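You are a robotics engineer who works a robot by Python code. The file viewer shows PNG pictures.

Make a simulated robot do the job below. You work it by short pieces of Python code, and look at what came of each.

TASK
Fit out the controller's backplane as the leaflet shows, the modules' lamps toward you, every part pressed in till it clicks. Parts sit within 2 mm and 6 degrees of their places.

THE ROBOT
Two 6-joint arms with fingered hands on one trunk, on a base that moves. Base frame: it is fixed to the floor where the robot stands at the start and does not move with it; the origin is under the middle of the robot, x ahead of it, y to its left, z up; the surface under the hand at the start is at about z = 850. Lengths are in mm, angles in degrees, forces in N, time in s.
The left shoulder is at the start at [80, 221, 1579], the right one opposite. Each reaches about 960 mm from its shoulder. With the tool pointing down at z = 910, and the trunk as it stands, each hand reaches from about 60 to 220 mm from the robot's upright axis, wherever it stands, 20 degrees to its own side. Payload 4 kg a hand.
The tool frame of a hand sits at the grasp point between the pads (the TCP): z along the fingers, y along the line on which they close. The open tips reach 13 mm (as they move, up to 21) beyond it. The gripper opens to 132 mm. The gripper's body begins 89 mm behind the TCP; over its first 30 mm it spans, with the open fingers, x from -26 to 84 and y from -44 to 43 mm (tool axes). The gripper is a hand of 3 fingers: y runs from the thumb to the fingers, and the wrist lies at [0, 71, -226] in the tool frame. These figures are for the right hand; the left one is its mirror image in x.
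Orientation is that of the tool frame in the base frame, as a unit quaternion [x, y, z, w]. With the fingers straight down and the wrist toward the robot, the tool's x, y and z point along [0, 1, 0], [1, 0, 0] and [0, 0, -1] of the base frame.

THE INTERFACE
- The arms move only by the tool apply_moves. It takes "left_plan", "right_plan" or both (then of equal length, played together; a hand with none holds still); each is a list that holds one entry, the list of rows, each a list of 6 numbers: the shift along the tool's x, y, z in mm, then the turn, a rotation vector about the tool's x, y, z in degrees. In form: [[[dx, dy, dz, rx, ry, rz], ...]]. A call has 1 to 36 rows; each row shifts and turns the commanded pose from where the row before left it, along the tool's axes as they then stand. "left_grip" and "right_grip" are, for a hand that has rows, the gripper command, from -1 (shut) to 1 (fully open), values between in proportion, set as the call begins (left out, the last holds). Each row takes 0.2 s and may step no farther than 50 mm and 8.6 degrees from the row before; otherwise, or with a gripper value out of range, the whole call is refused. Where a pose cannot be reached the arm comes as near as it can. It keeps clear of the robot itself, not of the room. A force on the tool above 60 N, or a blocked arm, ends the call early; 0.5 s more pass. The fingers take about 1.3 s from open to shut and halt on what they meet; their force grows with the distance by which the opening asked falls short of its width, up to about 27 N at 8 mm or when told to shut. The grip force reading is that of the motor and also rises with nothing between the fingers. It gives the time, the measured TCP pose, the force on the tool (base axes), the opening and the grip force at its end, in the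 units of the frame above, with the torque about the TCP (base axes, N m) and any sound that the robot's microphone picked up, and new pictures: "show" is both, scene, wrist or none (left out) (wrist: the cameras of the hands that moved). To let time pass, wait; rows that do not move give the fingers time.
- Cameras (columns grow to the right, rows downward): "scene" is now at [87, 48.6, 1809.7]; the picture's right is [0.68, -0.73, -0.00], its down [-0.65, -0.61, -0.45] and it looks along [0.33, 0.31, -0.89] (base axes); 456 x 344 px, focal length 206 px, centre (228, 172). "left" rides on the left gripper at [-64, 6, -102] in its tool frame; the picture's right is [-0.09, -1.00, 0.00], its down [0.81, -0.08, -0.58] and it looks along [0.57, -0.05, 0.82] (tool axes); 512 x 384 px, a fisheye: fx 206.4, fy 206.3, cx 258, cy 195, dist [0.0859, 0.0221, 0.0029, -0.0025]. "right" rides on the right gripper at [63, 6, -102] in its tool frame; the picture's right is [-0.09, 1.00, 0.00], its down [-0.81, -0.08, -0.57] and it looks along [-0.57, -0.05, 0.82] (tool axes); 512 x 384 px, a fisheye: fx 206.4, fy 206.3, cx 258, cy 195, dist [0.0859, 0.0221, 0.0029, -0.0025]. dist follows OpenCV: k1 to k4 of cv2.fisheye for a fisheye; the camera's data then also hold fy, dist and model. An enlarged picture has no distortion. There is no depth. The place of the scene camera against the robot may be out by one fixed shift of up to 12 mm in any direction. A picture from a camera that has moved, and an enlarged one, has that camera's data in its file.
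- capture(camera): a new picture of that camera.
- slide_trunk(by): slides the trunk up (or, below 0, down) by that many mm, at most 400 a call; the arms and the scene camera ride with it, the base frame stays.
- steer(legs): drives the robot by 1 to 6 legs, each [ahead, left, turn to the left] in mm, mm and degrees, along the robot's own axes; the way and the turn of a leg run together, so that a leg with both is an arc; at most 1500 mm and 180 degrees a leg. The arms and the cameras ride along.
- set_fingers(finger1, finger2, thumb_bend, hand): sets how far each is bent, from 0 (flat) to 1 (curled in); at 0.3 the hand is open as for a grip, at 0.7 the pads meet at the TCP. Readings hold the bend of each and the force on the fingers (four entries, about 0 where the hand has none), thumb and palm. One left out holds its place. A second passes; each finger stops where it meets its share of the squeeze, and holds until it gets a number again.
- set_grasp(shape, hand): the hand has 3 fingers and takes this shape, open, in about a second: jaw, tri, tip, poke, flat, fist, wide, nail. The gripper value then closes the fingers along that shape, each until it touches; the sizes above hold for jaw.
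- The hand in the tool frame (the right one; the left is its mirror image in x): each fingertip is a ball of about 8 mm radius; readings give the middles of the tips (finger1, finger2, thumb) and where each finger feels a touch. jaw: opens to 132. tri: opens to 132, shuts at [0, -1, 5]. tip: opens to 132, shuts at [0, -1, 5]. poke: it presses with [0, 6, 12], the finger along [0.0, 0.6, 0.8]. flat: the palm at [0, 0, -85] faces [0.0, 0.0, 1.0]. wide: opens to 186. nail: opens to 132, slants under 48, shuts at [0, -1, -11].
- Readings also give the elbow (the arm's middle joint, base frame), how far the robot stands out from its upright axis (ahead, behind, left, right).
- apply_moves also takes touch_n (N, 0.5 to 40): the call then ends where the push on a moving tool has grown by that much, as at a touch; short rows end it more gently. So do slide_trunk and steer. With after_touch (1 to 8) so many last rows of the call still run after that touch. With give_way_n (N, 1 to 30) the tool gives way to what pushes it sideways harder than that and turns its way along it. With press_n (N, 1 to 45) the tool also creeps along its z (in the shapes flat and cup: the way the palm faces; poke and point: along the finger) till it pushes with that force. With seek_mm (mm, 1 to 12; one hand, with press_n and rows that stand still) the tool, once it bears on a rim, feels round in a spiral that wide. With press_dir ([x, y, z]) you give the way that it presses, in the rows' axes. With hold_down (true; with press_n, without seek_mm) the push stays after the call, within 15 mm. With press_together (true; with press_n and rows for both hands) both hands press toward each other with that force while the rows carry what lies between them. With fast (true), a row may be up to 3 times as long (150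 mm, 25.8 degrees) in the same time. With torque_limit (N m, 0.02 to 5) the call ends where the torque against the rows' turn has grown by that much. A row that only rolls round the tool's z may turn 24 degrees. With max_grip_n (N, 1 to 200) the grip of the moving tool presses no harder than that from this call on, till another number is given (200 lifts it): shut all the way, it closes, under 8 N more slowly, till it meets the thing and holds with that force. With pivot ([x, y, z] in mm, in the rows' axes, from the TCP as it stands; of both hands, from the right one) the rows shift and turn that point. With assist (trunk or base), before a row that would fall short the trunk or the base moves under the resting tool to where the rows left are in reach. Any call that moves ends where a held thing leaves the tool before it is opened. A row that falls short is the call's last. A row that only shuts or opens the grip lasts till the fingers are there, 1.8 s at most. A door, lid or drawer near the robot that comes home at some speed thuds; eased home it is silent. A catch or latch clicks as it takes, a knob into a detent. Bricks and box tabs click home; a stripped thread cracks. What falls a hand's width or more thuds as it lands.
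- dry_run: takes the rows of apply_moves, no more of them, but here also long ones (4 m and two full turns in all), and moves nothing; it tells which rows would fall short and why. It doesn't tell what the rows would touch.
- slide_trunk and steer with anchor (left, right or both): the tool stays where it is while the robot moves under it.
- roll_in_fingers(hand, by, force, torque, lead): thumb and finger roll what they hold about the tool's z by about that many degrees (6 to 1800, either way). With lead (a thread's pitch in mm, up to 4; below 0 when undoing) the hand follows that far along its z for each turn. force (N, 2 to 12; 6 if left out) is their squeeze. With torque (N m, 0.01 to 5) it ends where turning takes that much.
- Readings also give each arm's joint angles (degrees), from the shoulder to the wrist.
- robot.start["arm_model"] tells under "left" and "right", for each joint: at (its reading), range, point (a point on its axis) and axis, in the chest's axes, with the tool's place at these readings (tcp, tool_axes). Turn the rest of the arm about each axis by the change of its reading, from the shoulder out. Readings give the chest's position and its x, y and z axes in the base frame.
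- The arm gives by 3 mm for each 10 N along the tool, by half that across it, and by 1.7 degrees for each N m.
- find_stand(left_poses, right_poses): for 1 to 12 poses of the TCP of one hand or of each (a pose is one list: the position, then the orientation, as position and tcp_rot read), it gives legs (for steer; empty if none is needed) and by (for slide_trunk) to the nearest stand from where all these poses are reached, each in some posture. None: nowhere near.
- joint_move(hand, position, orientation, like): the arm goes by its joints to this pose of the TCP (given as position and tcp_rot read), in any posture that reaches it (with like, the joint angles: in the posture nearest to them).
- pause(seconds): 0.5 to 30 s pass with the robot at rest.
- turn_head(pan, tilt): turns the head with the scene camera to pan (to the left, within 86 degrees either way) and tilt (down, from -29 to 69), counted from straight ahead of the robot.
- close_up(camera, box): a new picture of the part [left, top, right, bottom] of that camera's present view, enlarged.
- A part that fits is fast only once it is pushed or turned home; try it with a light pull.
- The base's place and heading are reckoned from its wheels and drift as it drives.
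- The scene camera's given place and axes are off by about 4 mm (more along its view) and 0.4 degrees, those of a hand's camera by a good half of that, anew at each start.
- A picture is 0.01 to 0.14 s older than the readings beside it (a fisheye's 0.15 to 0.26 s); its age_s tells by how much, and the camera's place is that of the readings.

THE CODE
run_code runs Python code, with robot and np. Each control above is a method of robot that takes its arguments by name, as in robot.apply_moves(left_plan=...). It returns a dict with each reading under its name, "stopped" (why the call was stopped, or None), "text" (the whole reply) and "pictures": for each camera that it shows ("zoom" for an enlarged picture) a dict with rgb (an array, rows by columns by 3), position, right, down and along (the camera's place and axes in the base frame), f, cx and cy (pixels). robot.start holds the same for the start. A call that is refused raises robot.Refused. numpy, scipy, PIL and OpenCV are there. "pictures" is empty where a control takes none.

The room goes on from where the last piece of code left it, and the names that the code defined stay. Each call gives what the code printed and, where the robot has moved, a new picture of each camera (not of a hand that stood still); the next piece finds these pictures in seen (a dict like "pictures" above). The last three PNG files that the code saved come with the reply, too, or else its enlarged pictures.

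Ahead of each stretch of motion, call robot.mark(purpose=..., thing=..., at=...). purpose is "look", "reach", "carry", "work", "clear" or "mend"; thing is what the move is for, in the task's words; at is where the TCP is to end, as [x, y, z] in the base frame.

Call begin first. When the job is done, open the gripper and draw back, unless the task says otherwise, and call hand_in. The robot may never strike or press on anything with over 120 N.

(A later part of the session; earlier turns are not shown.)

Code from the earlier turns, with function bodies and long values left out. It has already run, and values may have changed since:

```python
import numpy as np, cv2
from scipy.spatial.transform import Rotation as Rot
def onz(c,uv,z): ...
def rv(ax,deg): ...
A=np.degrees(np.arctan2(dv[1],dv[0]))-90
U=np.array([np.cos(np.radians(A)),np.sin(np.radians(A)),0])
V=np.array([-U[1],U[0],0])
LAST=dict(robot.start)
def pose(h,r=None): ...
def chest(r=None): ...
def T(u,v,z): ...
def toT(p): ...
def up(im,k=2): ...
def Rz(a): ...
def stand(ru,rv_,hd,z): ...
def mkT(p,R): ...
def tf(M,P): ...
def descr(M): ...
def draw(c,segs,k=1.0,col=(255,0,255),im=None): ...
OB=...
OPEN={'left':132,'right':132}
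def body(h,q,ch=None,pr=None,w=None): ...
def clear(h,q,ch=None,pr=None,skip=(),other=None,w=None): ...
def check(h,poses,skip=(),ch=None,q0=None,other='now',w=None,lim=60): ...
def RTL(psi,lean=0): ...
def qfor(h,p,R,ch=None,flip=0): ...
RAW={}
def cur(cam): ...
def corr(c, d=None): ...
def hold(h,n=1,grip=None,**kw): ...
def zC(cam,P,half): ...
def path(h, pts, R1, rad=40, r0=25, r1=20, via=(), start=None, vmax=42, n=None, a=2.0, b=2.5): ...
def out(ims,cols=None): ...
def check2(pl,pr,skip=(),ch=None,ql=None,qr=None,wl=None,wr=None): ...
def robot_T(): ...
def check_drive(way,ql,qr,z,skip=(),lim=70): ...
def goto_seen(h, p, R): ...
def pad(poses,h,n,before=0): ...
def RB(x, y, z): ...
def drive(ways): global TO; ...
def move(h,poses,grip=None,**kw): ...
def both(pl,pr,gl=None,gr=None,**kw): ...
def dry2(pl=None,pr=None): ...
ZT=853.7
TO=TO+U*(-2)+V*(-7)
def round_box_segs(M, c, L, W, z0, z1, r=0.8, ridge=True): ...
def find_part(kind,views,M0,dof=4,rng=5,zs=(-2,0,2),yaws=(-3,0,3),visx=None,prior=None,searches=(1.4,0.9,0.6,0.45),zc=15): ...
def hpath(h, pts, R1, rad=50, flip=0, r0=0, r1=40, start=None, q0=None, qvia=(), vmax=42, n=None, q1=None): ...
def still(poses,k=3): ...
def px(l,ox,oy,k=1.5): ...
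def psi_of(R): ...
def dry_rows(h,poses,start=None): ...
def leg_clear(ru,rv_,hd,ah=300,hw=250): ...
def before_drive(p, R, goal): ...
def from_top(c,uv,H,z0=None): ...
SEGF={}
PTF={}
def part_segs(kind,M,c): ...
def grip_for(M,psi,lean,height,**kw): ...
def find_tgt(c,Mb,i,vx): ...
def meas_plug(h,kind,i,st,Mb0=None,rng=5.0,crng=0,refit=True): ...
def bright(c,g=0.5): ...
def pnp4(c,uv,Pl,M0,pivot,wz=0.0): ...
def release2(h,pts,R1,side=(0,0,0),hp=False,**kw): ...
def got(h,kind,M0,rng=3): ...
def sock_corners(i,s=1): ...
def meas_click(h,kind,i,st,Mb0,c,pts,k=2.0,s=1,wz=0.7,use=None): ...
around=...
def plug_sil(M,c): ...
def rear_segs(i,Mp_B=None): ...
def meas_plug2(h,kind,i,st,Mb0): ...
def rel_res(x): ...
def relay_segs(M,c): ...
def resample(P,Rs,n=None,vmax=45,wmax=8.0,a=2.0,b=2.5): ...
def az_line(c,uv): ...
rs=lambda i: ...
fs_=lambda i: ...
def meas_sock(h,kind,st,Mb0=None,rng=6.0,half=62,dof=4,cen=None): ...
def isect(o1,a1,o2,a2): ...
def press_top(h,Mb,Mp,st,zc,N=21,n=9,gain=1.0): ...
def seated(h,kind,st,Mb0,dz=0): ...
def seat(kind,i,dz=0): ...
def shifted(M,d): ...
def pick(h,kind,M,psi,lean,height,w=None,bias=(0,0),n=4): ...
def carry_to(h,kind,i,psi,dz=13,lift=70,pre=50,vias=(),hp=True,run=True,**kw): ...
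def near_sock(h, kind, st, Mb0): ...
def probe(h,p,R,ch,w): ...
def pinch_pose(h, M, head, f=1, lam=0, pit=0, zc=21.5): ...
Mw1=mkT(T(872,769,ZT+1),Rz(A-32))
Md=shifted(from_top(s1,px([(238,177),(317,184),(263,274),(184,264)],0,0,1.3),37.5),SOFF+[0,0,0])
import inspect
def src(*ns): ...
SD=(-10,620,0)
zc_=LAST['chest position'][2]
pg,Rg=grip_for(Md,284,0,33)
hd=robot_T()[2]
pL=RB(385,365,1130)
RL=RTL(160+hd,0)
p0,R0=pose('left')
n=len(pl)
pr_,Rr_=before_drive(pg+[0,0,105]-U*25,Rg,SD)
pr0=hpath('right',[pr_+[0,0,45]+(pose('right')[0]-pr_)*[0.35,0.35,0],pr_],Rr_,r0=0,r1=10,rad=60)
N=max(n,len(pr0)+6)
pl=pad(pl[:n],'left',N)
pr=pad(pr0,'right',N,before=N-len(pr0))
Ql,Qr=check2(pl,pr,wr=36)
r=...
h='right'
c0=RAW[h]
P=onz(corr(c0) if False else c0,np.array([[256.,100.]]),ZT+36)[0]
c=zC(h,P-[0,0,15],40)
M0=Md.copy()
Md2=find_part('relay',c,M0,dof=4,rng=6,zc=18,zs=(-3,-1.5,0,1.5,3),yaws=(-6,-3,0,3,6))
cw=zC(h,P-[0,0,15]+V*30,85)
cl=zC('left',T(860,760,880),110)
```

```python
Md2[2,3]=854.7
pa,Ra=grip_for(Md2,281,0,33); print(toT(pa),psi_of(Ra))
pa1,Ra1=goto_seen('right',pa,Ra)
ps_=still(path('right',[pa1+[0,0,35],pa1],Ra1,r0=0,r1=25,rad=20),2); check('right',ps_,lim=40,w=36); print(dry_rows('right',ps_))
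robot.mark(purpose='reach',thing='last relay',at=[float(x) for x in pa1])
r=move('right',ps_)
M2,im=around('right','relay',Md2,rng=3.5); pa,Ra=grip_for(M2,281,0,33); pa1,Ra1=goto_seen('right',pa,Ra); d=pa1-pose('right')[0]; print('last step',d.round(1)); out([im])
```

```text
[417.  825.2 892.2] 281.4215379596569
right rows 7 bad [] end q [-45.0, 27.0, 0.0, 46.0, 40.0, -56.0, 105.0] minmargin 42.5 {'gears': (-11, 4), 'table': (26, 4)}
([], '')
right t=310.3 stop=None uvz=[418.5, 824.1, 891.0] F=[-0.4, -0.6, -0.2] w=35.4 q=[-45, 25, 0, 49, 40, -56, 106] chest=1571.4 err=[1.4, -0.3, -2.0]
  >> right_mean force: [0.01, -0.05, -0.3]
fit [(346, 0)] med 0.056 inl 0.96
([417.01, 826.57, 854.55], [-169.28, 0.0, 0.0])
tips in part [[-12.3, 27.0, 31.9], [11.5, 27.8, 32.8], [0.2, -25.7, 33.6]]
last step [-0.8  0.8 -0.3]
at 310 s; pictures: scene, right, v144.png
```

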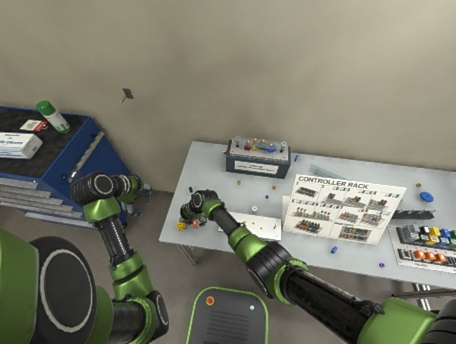

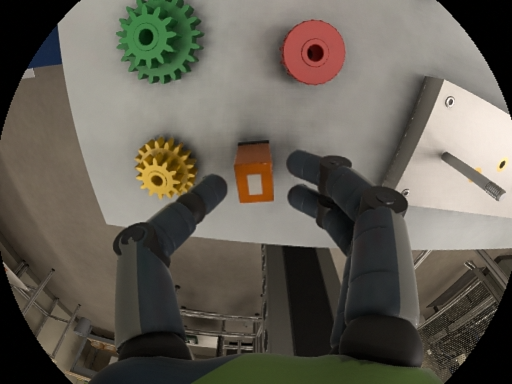

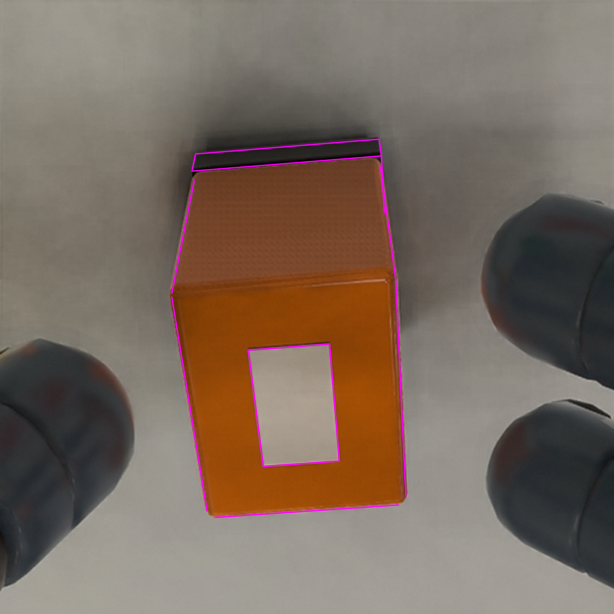

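```python
e=U*1.4+V*-0.3+np.array([0,0,-2.0])
r=move('right',[(pa1+0.6*e,Ra1)]*4,grip=0); OPEN['right']=r['right_grip_width']; out([got('right','relay',M2)])
```

```text
right t=311.7 stop=None uvz=[418.5, 826.1, 890.7] F=[0.3, 0.2, 0.0] w=18.1 q=[-45, 26, 0, 48, 40, -56, 106] chest=1571.3 err=[-0.7, 1.1, 1.2]
  >> right_mean force: [0.02, -0.29, 0.02]
fit [(341, 0)] med 0.042 inl 0.96
([418.13, 827.68, 855.73], [-166.38, 0.65, -0.82]) tips in part [[-12.2, 17.9, 30.7], [12.1, 17.2, 30.9], [-1.7, -16.4, 32.7]] [10.5, 9.0, 0.0, 0.1, 19.4, 0.1] [[12.1, 17.3, 4.9], [-12.2, 17.8, 5.0], [-0.1, -16.4, 2.7]]
at 312 s; pictures: scene, right, v145.png
```

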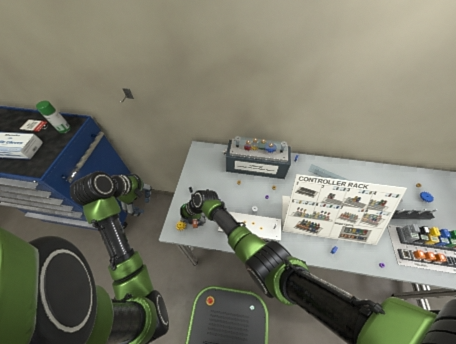

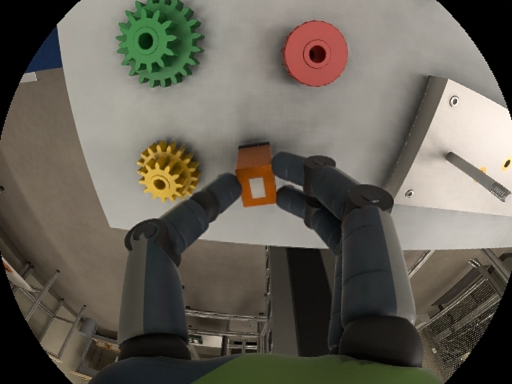

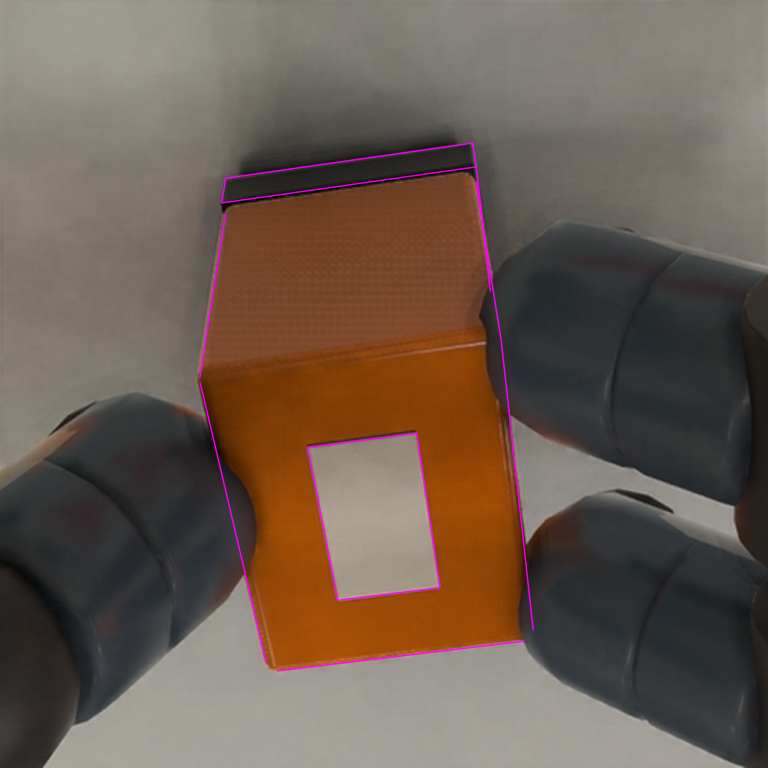

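```python
SW=(215,540,0); chW=stand(*SW,zc_)
pw,Rw=pinch_pose('left',Mw1,148,1,6.5,5)
pLs,RLs=before_drive(T(820,795,1020),Rw,SW); print(toT(pLs))
pRt=RB(335,35,1085); RRt=RTL(274,0); p0=pose('right')[0]
pr0=path('right',[p0+[0,0,90],pRt],RRt,r0=30,r1=10,rad=60)
OPEN['left']=37
pl0=hpath('left',[(pose('left')[0]+pLs)/2*[1,1,0]+[0,0,1095]+V*15,pLs],RLs,r0=0,r1=5,rad=80)
print(len(pr0),len(pl0)); N=max(len(pr0),len(pl0)+3)
pl=pad(pl0,'left',N,before=N-len(pl0)); pr=pad(pr0,'right',N)
Ql,Qr=check2(pl,pr,skip=('gears',)); dry2(pl,pr)
check_drive([robot_T(),(100,560,0),SW],Ql[-1],Qr[-1],zc_)
print([round(leg_clear(*s)[0]) for s in [robot_T(),(50,585,0),(100,560,0),SW]])
qw=qfor('left',pw,Rw,chW); print({k:round(v) for k,v in clear('left',qw,chW,(pw,Rw),other=body('right',Qr[-1],chW)).items() if v<150})
```

```text
[ 593.1  867.1 1020. ]
10 9
left rows 12 bad [] end q [9.0, 14.0, 0.0, 87.0, 22.0, -66.0, 157.0] minmargin 11.7 {}
right rows 12 bad [] end q [-35.0, -6.0, 0.0, 122.0, 34.0, -92.0, 129.0] minmargin 22.7 {'table': (15, 0)}
['every row is in reach']
{('l', 'sample'): (48, [215.0, 540.0, 0.0]), ('l', 'sample1'): (59, [215.0, 540.0, 0.0]), ('l', 'wall'): (57, [215.0, 540.0, 0.0])}
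[69, 63, 87, 107]
{'wall': 8, 'sample': 30, 'sample2': 55, 'table': 13, 'sample1': 37, 'wfuse': 6, 'other': 125}
at 312 s; pictures: scene
```

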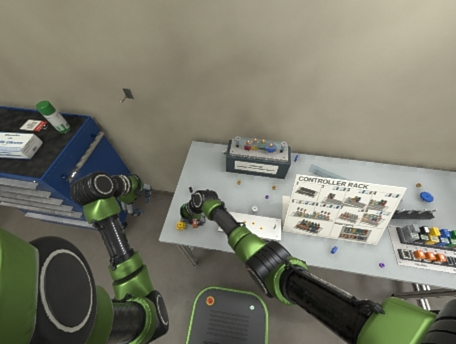

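```python
Mw1=mkT(T(872,769,854.7),Rz(A-32))
robot.mark(purpose='carry',thing='last relay',at=[float(x) for x in pRt])
r=both(pl,pr,gl=37)
if not r['stopped']:
    robot.mark(purpose='reach',thing='white fuse',at=[float(x) for x in T(870,764,881)])
    r=drive([SW])
    print(toT(pose('left')[0]),toT(pose('right')[0]))
```

```text
left t=314.9 stop=None uvz=[593.0, 866.6, 1021.0] F=[0.1, -0.3, 0.4] w=37.9 q=[9, 13, 0, 88, 22, -66, 157] chest=1571.8 err=[-0.1, -0.5, 1.0]
right t=314.9 stop=None uvz=[324.4, 648.5, 1084.8] F=[-0.3, -0.4, -1.0] w=18.9 q=[-36, -6, 0, 123, 33, -92, 130] chest=1571.8 err=[1.1, 1.6, -0.2]
legs [[227.0, -72.0, -0.0]] stop None t 317.6 at [205.6 544.3  -0.5]
now [205.6 542.4  -0.5]
[ 813.5  793.  1022.2] [ 544.2  575.  1085.2]
at 318 s; pictures: scene, right, left
```

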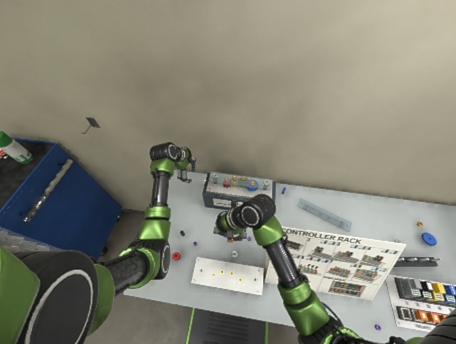

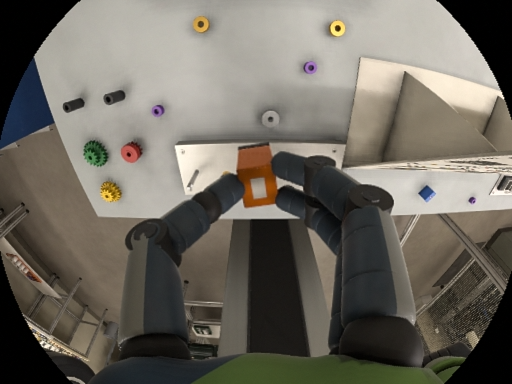

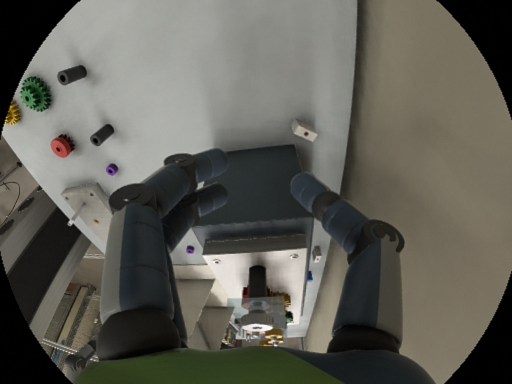

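```python
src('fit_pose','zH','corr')
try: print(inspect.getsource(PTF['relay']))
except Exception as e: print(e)
h='left'; cur(h)
P=onz(RAW[h],np.array([[305.,131.]]),ZT+13)[0]; print(toT(P))
cw1=zC(h,P,30); cbx=zC(h,T(860,740,900),95); cs2=zC(h,T(895,440,870),70)
out([up(cw1['rgb'],1.8),up(cbx['rgb'],1.8),up(cs2['rgb'],1.8)],2)
```

```text
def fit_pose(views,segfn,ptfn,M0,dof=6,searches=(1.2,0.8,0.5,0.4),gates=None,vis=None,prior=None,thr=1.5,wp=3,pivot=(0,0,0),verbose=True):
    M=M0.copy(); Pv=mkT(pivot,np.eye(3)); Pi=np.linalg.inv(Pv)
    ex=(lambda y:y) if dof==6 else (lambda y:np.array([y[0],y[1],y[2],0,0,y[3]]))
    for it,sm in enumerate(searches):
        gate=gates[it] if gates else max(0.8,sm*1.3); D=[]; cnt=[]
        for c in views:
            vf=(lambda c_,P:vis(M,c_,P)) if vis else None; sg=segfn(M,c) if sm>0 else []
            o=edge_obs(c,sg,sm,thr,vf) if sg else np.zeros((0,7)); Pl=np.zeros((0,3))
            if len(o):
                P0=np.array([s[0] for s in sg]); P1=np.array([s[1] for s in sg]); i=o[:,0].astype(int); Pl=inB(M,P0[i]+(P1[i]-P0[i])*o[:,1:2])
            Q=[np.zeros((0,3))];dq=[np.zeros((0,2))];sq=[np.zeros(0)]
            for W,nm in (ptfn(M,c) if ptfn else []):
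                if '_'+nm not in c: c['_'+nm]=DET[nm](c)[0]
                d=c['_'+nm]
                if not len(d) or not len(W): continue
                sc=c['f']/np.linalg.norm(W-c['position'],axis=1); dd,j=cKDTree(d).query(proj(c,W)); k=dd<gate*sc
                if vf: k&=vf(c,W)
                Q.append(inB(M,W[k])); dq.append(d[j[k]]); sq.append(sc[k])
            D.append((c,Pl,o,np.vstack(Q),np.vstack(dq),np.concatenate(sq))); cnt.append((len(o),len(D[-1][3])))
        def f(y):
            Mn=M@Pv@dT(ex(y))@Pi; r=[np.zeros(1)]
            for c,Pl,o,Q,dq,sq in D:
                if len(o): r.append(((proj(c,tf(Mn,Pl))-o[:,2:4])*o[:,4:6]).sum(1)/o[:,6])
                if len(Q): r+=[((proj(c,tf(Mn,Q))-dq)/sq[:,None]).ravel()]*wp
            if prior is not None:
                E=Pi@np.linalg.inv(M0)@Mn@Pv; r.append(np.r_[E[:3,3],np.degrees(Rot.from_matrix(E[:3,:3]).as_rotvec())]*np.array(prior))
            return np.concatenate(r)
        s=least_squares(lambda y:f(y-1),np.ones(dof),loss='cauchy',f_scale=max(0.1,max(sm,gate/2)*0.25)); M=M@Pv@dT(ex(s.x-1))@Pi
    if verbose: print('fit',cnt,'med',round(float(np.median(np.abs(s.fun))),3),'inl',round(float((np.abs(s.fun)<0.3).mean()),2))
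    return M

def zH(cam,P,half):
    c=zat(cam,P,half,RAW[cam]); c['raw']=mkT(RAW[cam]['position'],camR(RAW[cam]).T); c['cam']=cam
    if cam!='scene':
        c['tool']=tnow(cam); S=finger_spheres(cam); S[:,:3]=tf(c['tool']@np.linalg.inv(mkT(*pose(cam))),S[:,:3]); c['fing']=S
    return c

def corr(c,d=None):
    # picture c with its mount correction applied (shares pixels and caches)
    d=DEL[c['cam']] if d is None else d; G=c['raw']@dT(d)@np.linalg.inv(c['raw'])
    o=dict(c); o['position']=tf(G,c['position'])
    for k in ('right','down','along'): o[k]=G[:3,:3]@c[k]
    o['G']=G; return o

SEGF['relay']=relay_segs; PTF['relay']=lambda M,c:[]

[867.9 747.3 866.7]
at 318 s; pictures: v146.png
```

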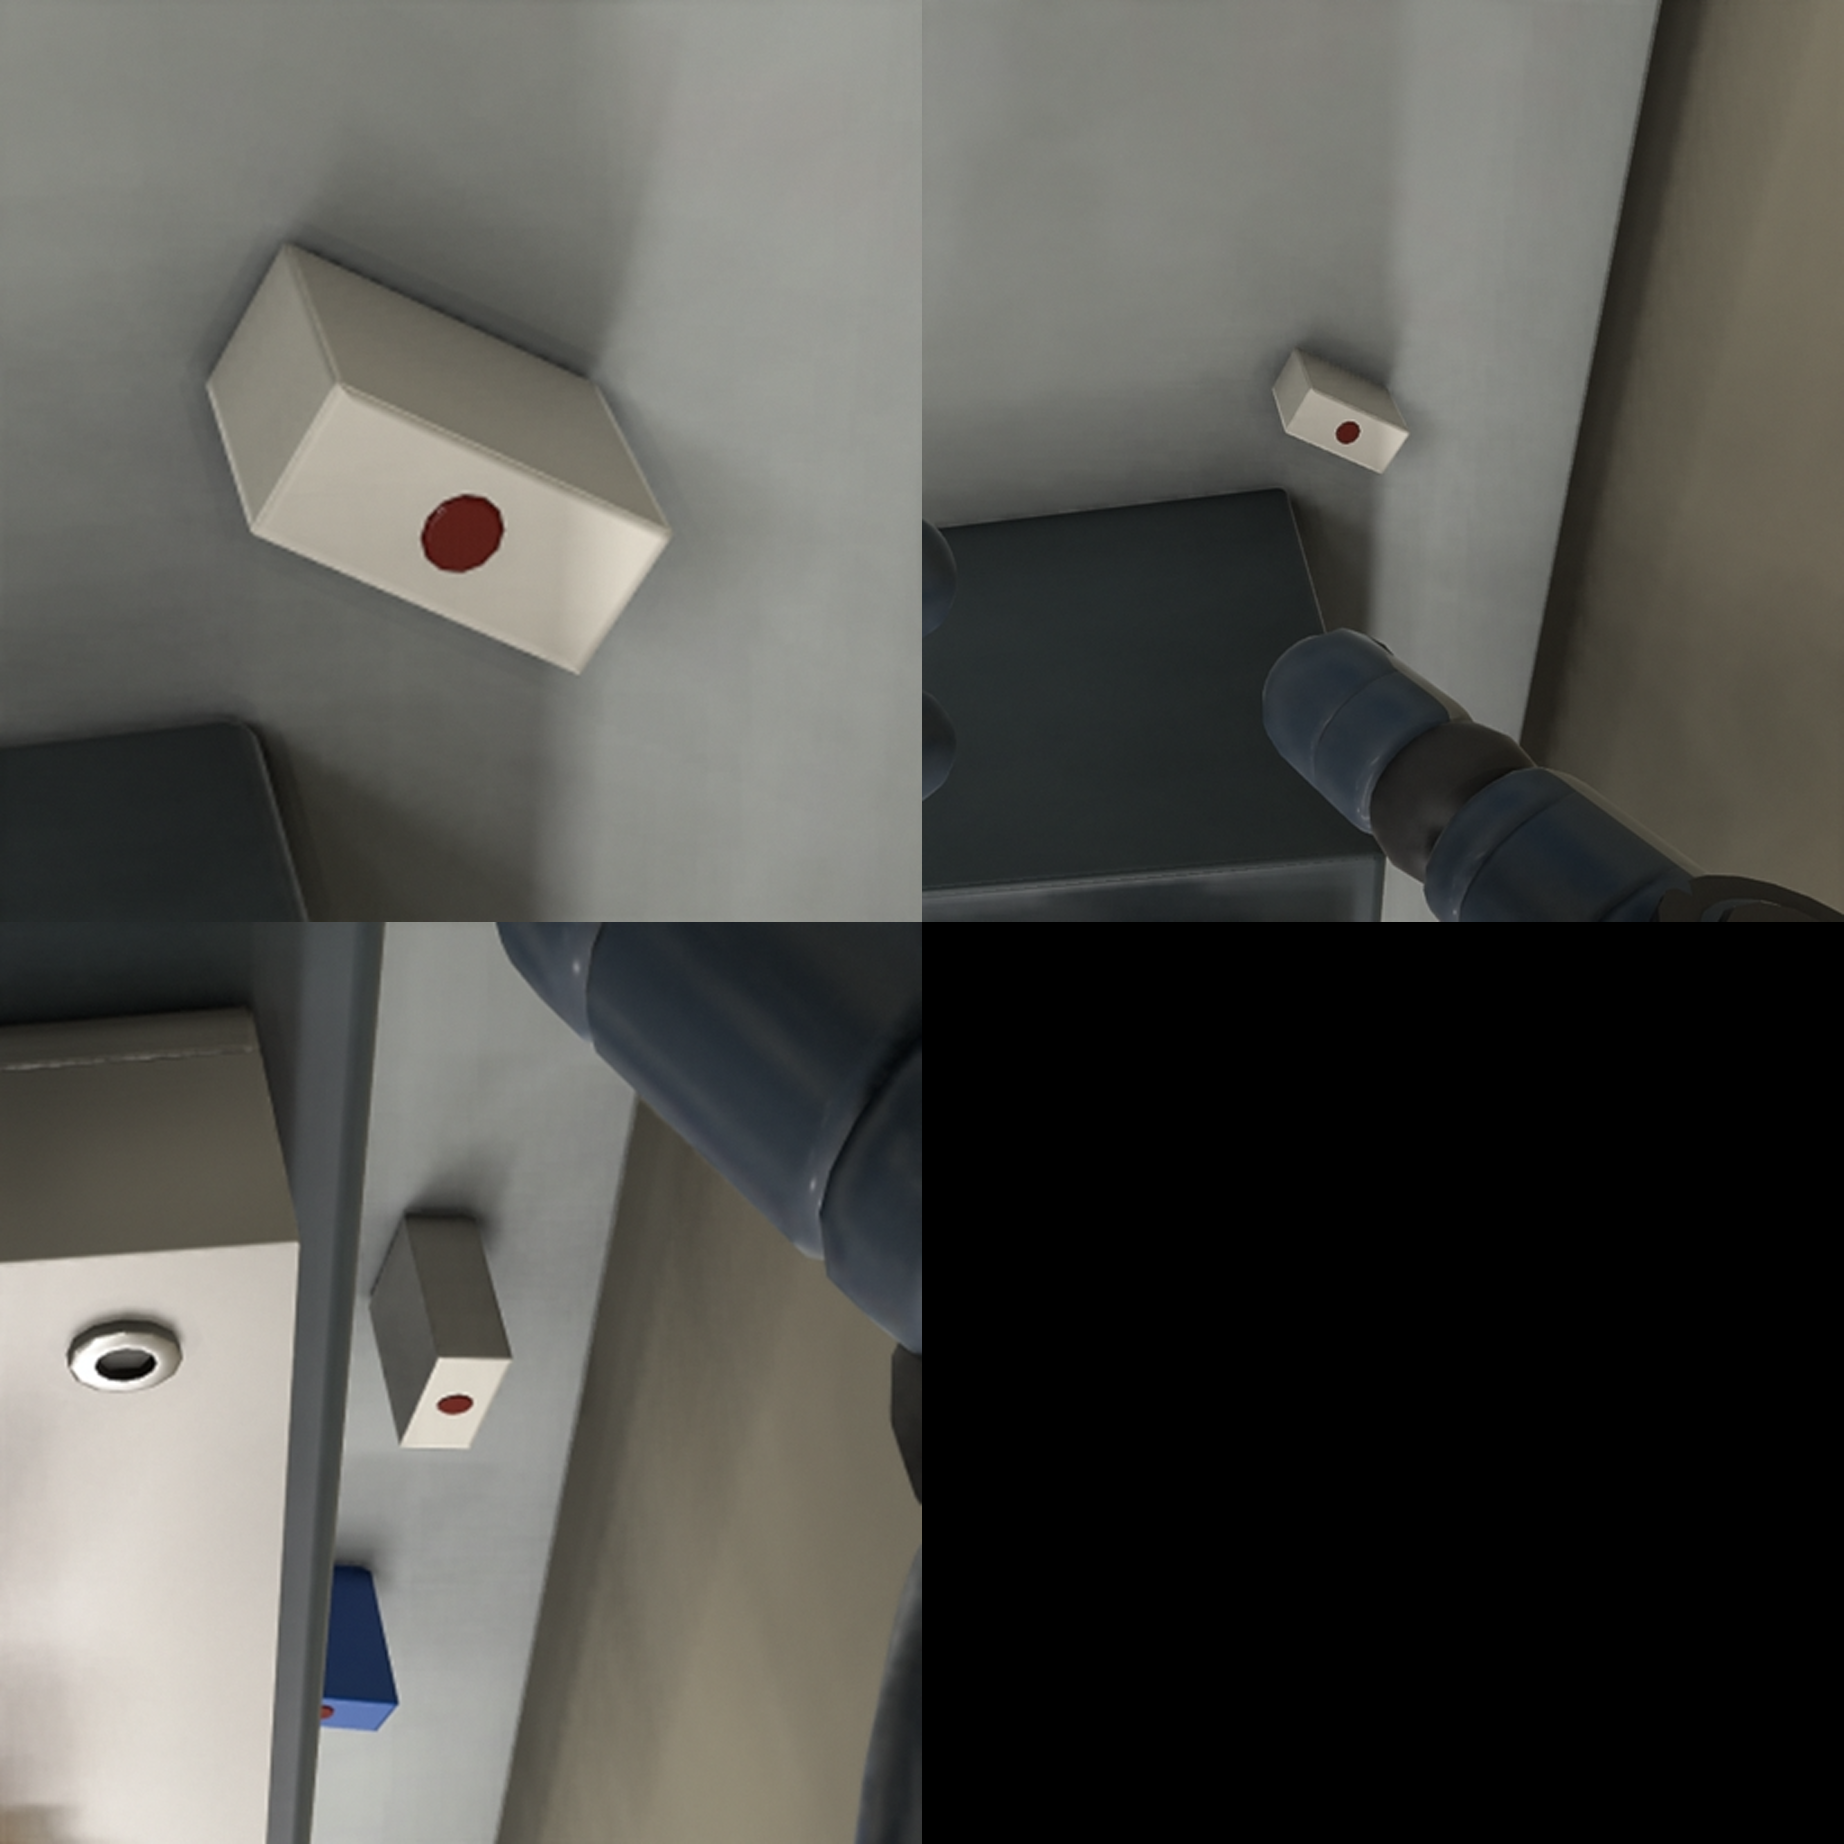

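```python
SEGF['fuse']=lambda M,c:round_box_segs(M,c,28,12,0,26,0.5,ridge=False); PTF['fuse']=lambda M,c:[]
ZL=ZT-2.0
M0=from_top(cw1,px([[340,385],[668,533],[580,672],[251,530]],0,0,1.8),26,ZL)
Mw1=find_part('fuse',cw1,M0,dof=4,rng=2,zc=13,zs=(-4,-2,0,2)); print('W1',descr(Mw1))
print('from base corners',toT(onz(cw1,px([[289,244],[208,384],[594,380]],0,0,1.8),ZL)).round(1))
print('box bottom',toT(onz(cw1,px([[245,719],[0,748]],0,0,1.8),ZL)).round(1),toT(onz(cbx,px([[1285,489],[945,528]],922,0,1.8),ZL)).round(1))
for z in (990,996,1002): print('box top',z,toT(onz(cbx,px([[1385,851],[925,888]],922,0,1.8),z)).round(1).tolist())
print('table edge',toT(onz(cbx,px([[1661,0],[1521,740]],922,0,1.8),ZL)).round(1),toT(onz(cs2,px([[637,1100],[497,1840]],0,922,1.8),ZL)).round(1))
M0=from_top(cs2,px([[438,1358],[511,1358],[469,1448],[400,1446]],0,922,1.8),26,ZL)
Mw2=find_part('fuse',cs2,M0,dof=4,rng=2,zc=13,zs=(-2,0,2),prior=[0,0,3,0,0,0]); print('W2',descr(M0),descr(Mw2))
out([draw(cw1,part_segs('fuse',Mw1,cw1),1.8),draw(cs2,part_segs('fuse',Mw2,cs2),1.8)])
```

```text
top size [28.0, 11.9]
fit [(177, 0)] med 0.038 inl 1.0
W1 ([864.79, 753.38, 857.23], [-31.81, 0.0, 0.0])
from base corners [[857.2 763.3 851.7]
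 [850.7 753.2 851.7]
 [880.6 748.9 851.7]]
box bottom [[852.6 723.7 851.7]
 [832.  724.1 851.7]] [[852.9 723.2 851.7]
 [753.9 725.6 851.7]]
box top 990 [[853.0, 723.8, 990.0], [766.7, 726.2, 990.0]]
box top 996 [[851.6, 730.7, 996.0], [769.4, 733.1, 996.0]]
box top 1002 [[850.2, 737.7, 1002.0], [772.1, 739.9, 1002.0]]
table edge [[934.7 825.  851.7]
 [930.9 614.3 851.7]] [[927.9 484.3 851.7]
 [922.4 194.2 851.7]]
top size [28.3, 11.9]
fit [(68, 0)] med 0.017 inl 0.85
W2 ([895.28, 440.17, 853.7], [-100.61, 0.0, 0.0]) ([895.31, 440.62, 851.71], [-102.18, 0.0, 0.0])
at 318 s; pictures: v147.png
```

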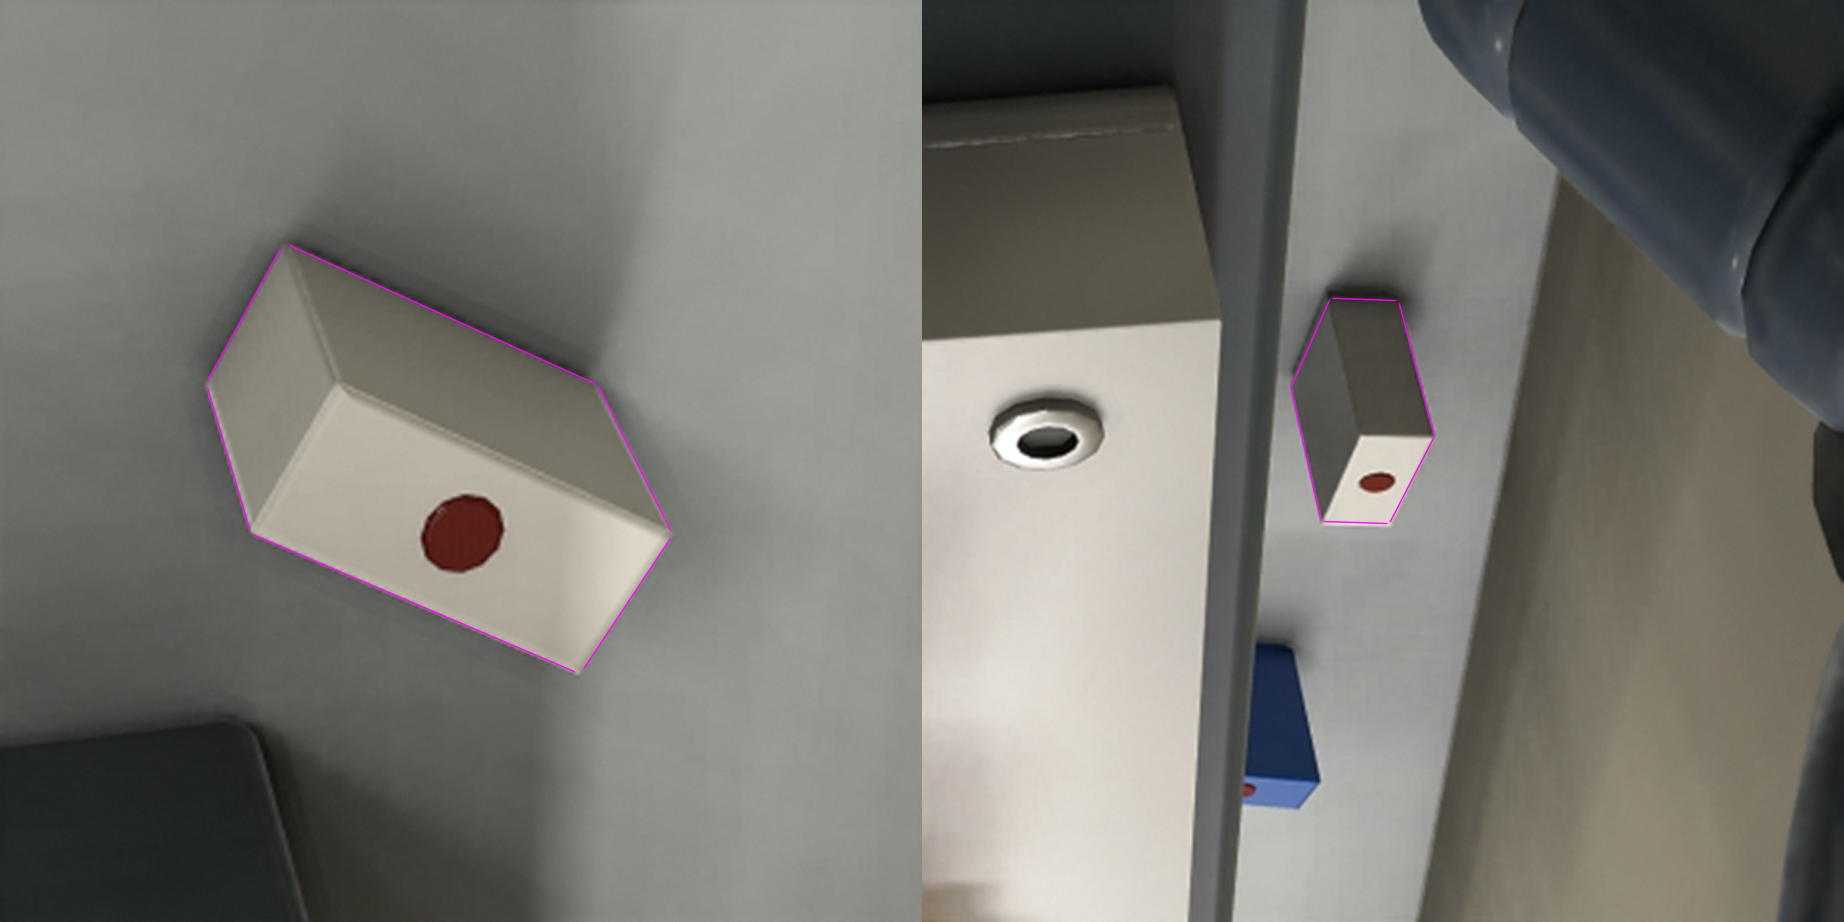

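```python
Mw1=find_part('fuse',cw1,mkT(np.r_[Mw1[:2,3],852.5],Mw1[:3,:3]),dof=4,rng=3,zc=13,zs=(0,),prior=[0,0,8,0,0,0])
Pc=T(852.8,723.4,0)
def reanchor(Pw,uv,dA):
    global A,U,V,TO
    A+=dA; U=np.array([np.cos(np.radians(A)),np.sin(np.radians(A)),0]); V=np.array([-U[1],U[0],0]); TO=np.r_[Pw[:2],0]-U*uv[0]-V*uv[1]
reanchor(Pc,(853,735),-1.2)
print('robot',np.round(robot_T(),1),'W1',descr(Mw1),'W2',descr(Mw2))
print('table edge',toT(onz(cbx,px([[1661,0],[1521,740]],922,0,1.8),ZL)).round(1).tolist(),toT(onz(cs2,px([[637,1100],[497,1840]],0,922,1.8),ZL)).round(1).tolist())
W2T=descr(Mw2)
def vee_pose(M,head,lam=0,pit=0,zc=21.5,da=0):
    # end-to-end grip: thumb on one end, both fingers on the corners of the other; head: heading from thumb to fingers
    ax=M[:3,0]*np.sign(M[:3,0]@(Rz(A+head)@[1,0,0])); ax=np.r_[ax[:2],0]; ax/=np.linalg.norm(ax); dn=np.array([0,0,-1.])
    R=rv(ax,lam)@rv(np.cross([0,0,1],ax),pit)@np.c_[np.cross(ax,dn),ax,dn]
    return tf(M,[0,0,zc])+ax*(da-1.5)-R@np.array([0,-0.3,4.5]),R
for lam in (0,4,7,10):
  for pit in (0,5):
    p,R=vee_pose(Mw1,148,lam,pit); print(lam,pit,toT(p).round(1),round(psi_of(R)),probe('left',p,R,chest(),36),'|',probe('left',p+[0,0,60],R,chest(),36))
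```

```text
fit [(177, 0)] med 0.038 inl 0.99
robot [209.7 540.5   0.7] W1 ([864.36, 765.22, 857.23], [-30.61, 0.0, 0.0]) W2 ([901.42, 453.17, 851.71], [-100.98, 0.0, 0.0])
table edge [[932.8, 838.3, 851.7], [933.4, 627.5, 851.7]] [[933.1, 497.5, 851.7], [933.6, 207.4, 851.7]]
0 0 [865.4 764.6 883.2] 149 D697 m40 q6=-41 sample:-6 sample1:8 wall:20 | D659 m38 q6=-53 wall:20 sample2:23 sample:24
0 5 [865.1 764.8 883.2] 149 D690 m44 q6=-40 sample:-3 sample1:13 wall:24 | D651 m40 q6=-50 sample:23 wall:24 sample1:26
4 0 [865.6 764.9 883.2] 149 D705 m35 q6=-42 sample:2 sample1:17 wall:18 | D667 m39 q6=-54 wall:18 sample:24 sample1:31
4 5 [865.2 765.1 883.2] 150 D697 m40 q6=-42 sample:4 wall:22 sample1:22 | D658 m41 q6=-52 wall:22 sample:23 sample1:32
7 0 [865.7 765.1 883.2] 149 D711 m29 q6=-43 sample:8 wall:17 sample1:24 | D673 m40 q6=-56 wall:17 sample:24 sample1:36
7 5 [865.3 765.3 883.2] 150 D703 m35 q6=-43 sample:10 wall:20 sample1:28 | D665 m43 q6=-54 wall:20 sample:23 sample1:37
10 0 [865.8 765.3 883.2] 149 D718 m21 q6=-43 sample:14 wall:14 sample1:31 | D680 m41 q6=-57 wall:14 sample:24 sample1:40
10 5 [865.4 765.5 883.1] 150 D710 m30 q6=-44 sample:16 wall:19 sample1:34 | D671 m44 q6=-55 wall:19 sample:23 sample1:39
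at 318 s; pictures: none, as the robot has not moved
```

```python
SEGF['fuse']=lambda M,c:round_box_segs(M,c,28,12,0,26,0.25,ridge=False)
def to_z(M,c,z):
    o=c['position']; P=tf(M,[0,0,13]); P=o+(P-o)*(z+13-o[2])/(P[2]-o[2]); return mkT(P-[0,0,13],M[:3,:3])
Mw1b=to_z(Mw1,cw1,852.5); print(descr(Mw1b))
OB['wfuse']=(*toT(Mw1b[:3,3])[:2],-31,28,12,880); OB['wfuse2']=(901.4,453,79,28,12,880)
p,R=vee_pose(Mw1b,148,9,5); p1,R1=goto_seen('left',p+[0,0,32],R)
ps_=still(path('left',[p1+[0,0,60]+V*8-U*8,p1],R1,r0=0,r1=30,rad=35,vmax=32))
check('left',ps_,w=37); print(dry_rows('left',ps_+[(p1-[0,0,32],R1)]))
robot.mark(purpose='reach',thing='white fuse',at=[float(x) for x in p])
r=move('left',ps_)
cur('left'); cw1b=zC('left',tf(Mw1b,[0,0,13]),26); Mw1c=find_part('fuse',cw1b,Mw1b,dof=4,rng=4,zc=13,zs=(-2,0,2,4)); print(descr(Mw1c))
M2v=find_part('fuse',[cw1,cw1b],Mw1c,dof=4,rng=0,zc=13); print('two views',descr(M2v))
out([draw(cw1b,part_segs('fuse',Mw1c,cw1b),1.6)])
```

```text
([865.21, 763.0, 852.5], [-30.61, 0.0, 0.0])
left rows 10 bad [] end q [8.0, 28.0, 0.0, 46.0, 45.0, -49.0, 122.0] minmargin 16.9 {'wall': (18, 6), 'sample': (18, 6), 'sample2': (47, 6), 'table': (40, 6), 'sample1': (30, 6), 'wfuse': (17, 6)}
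([], '')
left t=319.8 stop=None uvz=[867.9, 763.3, 910.5] F=[0.5, -0.1, 0.3] w=37.9 q=[8, 27, 0, 48, 44, -50, 123] chest=1571.7 err=[1.1, 0.3, -0.5]
  >> left_mean force: [0.04, -0.27, -0.09]
fit [(242, 0)] med 0.057 inl 1.0
([869.32, 765.1, 854.59], [-30.62, 0.0, 0.0])
fit [(36, 0), (242, 0)] med 0.059 inl 0.97
two views ([869.3, 765.05, 854.53], [-30.7, 0.0, 0.0])
at 320 s; pictures: scene, left, v148.png
```

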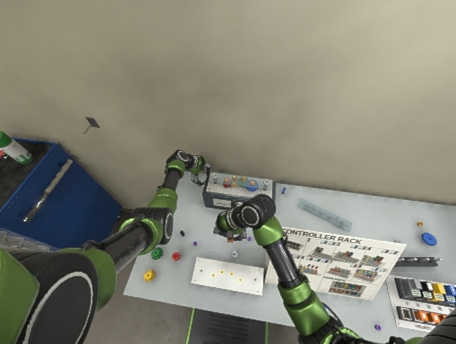

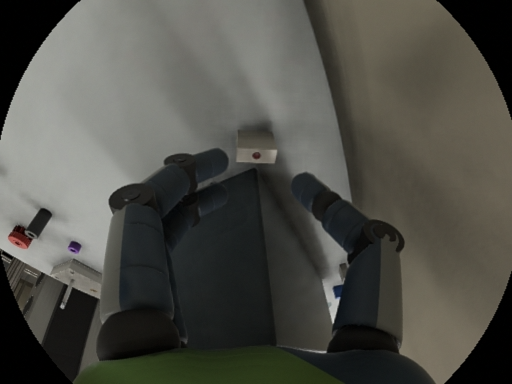

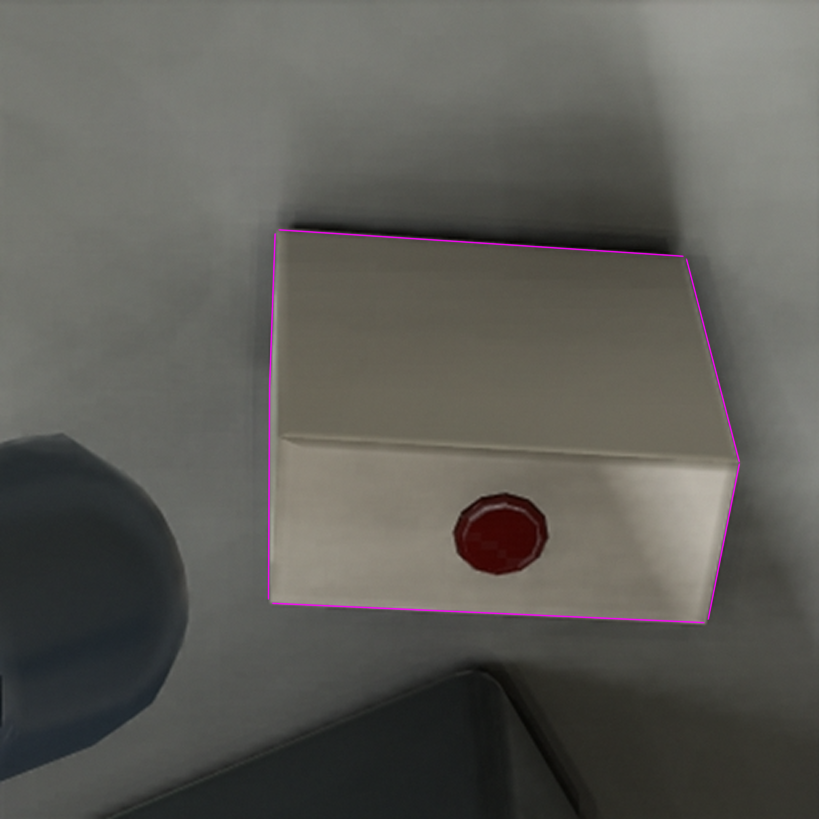

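```python
p,R=vee_pose(Mw1c,149,9,5); p1,R1=goto_seen('left',p,R); e=U*1.1+V*0.3+np.array([0,0,-0.5]); p1=p1+0.6*e
print((p1-pose('left')[0])@np.c_[U,V,[0,0,1]])
ps_=still([(p1+[0,0,20],R1),(p1+[0,0,9],R1),(p1+[0,0,2],R1),(p1,R1)],2); print(dry_rows('left',ps_))
r=move('left',ps_,touch_n=6)
Mw1d,im=around('left','fuse',Mw1c,rng=3); out([up(im,1.4)])
p,R=vee_pose(Mw1d,149,9,5); p2,R2=goto_seen('left',p,R); print('left to go',((p2-pose('left')[0])@np.c_[U,V,[0,0,1]]).round(1),np.degrees(Rot.from_matrix(R2@pose('left')[1].T).as_rotvec()).round(1))
```

```text
[  1.7   1.6 -30. ]
([], '')
left t=322.6 stop=None uvz=[869.4, 764.0, 880.9] F=[-0.2, -0.4, 0.0] w=37.9 q=[7, 31, 0, 36, 50, -44, 115] chest=1571.7 err=[-0.2, -1.0, 0.4]
  >> left_mean force: [-0.19, -0.33, 0.25]
fit [(217, 0)] med 0.065 inl 1.0
([868.23, 765.27, 854.73], [-30.15, 0.0, 0.0])
tips in part [[-24.8, 11.2, 16.4], [-23.7, -13.2, 20.5], [30.2, -0.1, 24.3]]
left to go [-0.5  0.9  0.1] [-0.3 -0.2  0.4]
at 323 s; pictures: scene, left, v149.png
```

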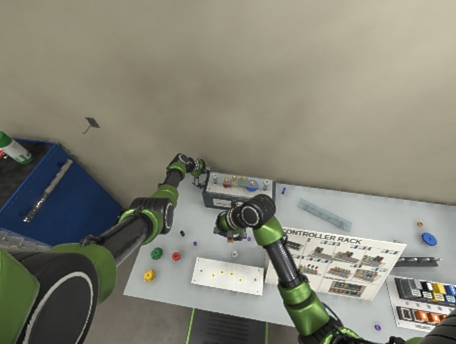

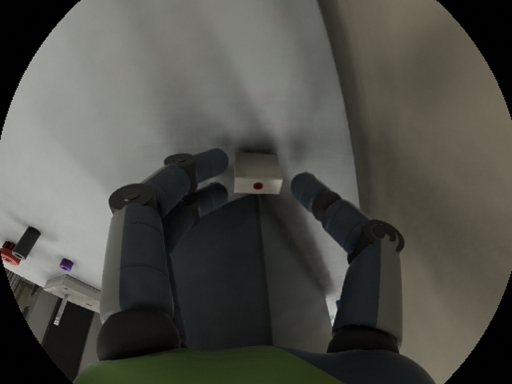

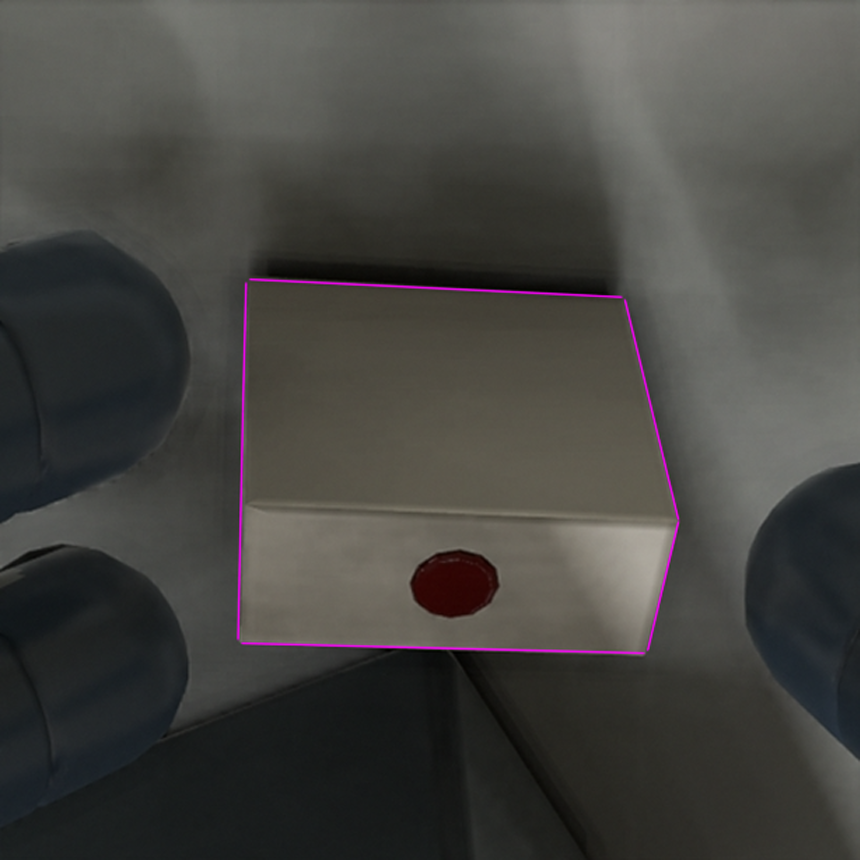

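```python
p,R=vee_pose(Mw1d,149,9,2,zc=19.8); p2,R2=goto_seen('left',p,R); e=U*-0.2+V*-1.0+np.array([0,0,0.4]); p2=p2+0.5*e
check('left',[(p2,R2)],w=37,lim=30); print(dry_rows('left',[(p2,R2)]))
r=move('left',[(p2,R2)]*2)
r=hold('left',3,grip=19.5)
im=got('left','fuse',Mw1d); out([im])
```

```text
left rows 1 bad [] end q [7.0, 36.0, 0.0, 27.0, 49.0, -42.0, 114.0] minmargin 24.6 {'wall': (13, 0), 'sample': (13, 0), 'table': (10, 0), 'sample1': (29, 0), 'wfuse': (1, 0)}
([], '')
left t=323.5 stop=None uvz=[869.8, 765.5, 879.5] F=[0.1, -0.2, -0.6] w=37.9 q=[7, 34, 0, 30, 48, -44, 116] chest=1571.7 err=[0.7, 1.2, -0.1]
left t=325.3 stop=None uvz=[869.7, 765.3, 879.5] F=[1.0, -1.0, 2.8] w=15.9 q=[7, 34, 0, 30, 48, -44, 116] chest=1571.7
  >> left_mean force: [0.07, -0.04, 0.48]
  tips [[-12.1, 11.2, 3.0], [12.3, 15.7, 5.1], [1.0, -14.1, 3.0]] ff [6.1, 6.8, 0.0, 0.0, 0.0, 0.0] tq [0.0, 0.02, 0.02]
fit [(178, 0)] med 0.038 inl 0.91
([871.41, 778.24, 875.48], [-37.99, -3.57, -18.03]) tips in part [[-5.5, 0.5, -0.9], [-6.4, -23.6, -6.8], [21.5, -8.6, -2.4]] [6.1, 6.8, 0.0, 0.0, 0.0, 0.0] [[-12.1, 11.2, 3.0], [12.3, 15.7, 5.1], [1.0, -14.1, 3.0]]
at 325 s; pictures: scene, left, v150.png
```

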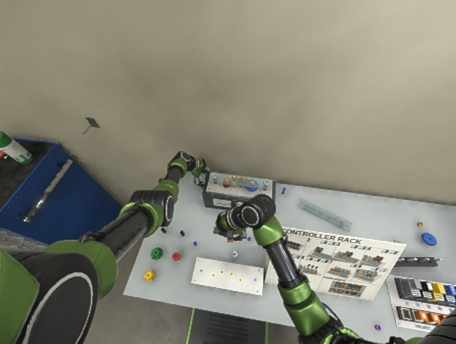

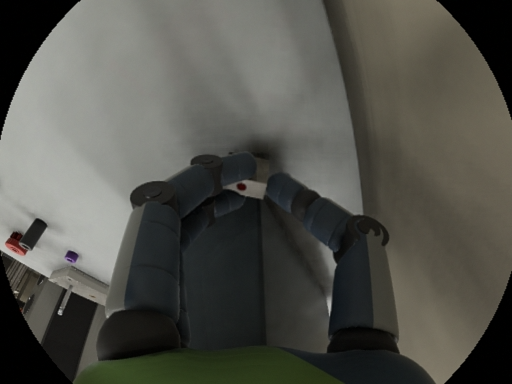

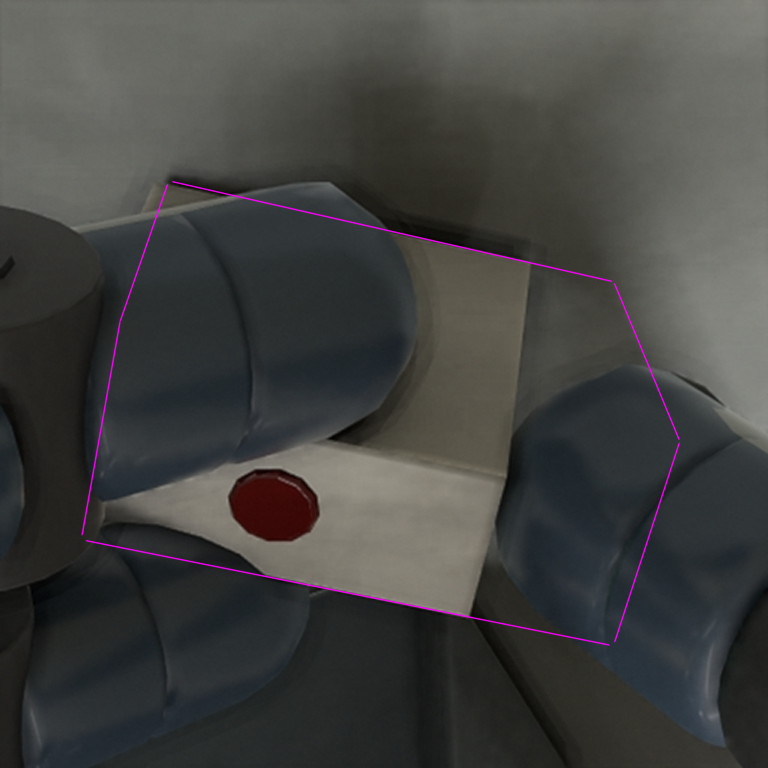

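```python
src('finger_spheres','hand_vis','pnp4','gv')
cur('left'); cz=zC('left',tf(Mw1d,[-6,0,16]),26); im=bright(cz,0.7) if False else cz['rgb']
g=np.clip((cz['rgb']/255.)**0.7*255,0,255).astype(np.uint8); out([up(g,2.4)])
print({k:v for k,v in LAST.items() if k.startswith('left_') and ('finger' in k or 'touch' in k or 'grip' in k or 'bend' in k)})
```

```text
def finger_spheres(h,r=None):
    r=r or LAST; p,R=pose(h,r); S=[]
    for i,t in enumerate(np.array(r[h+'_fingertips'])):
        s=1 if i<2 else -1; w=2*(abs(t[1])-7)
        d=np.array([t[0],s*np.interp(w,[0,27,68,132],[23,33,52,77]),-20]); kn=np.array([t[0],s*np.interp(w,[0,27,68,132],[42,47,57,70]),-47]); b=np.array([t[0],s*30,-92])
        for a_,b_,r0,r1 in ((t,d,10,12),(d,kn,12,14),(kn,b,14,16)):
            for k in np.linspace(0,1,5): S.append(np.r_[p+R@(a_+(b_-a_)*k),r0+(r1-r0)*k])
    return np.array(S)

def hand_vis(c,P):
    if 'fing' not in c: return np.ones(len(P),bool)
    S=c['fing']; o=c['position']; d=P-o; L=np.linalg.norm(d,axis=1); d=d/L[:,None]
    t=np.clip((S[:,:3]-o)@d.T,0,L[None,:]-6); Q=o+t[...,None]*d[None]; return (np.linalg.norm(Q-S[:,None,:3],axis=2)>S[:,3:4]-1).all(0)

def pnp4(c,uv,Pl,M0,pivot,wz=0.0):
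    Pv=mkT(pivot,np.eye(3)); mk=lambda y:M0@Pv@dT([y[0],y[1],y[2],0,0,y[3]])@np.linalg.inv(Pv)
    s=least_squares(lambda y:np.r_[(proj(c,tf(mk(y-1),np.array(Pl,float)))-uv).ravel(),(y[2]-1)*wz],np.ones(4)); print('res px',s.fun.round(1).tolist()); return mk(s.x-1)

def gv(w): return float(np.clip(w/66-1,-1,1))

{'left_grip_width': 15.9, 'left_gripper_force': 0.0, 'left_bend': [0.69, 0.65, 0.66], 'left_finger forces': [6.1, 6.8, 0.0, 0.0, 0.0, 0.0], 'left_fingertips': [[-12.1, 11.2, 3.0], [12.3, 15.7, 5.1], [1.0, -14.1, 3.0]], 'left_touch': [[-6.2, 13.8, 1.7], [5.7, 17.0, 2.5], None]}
at 325 s; pictures: v151.png
```

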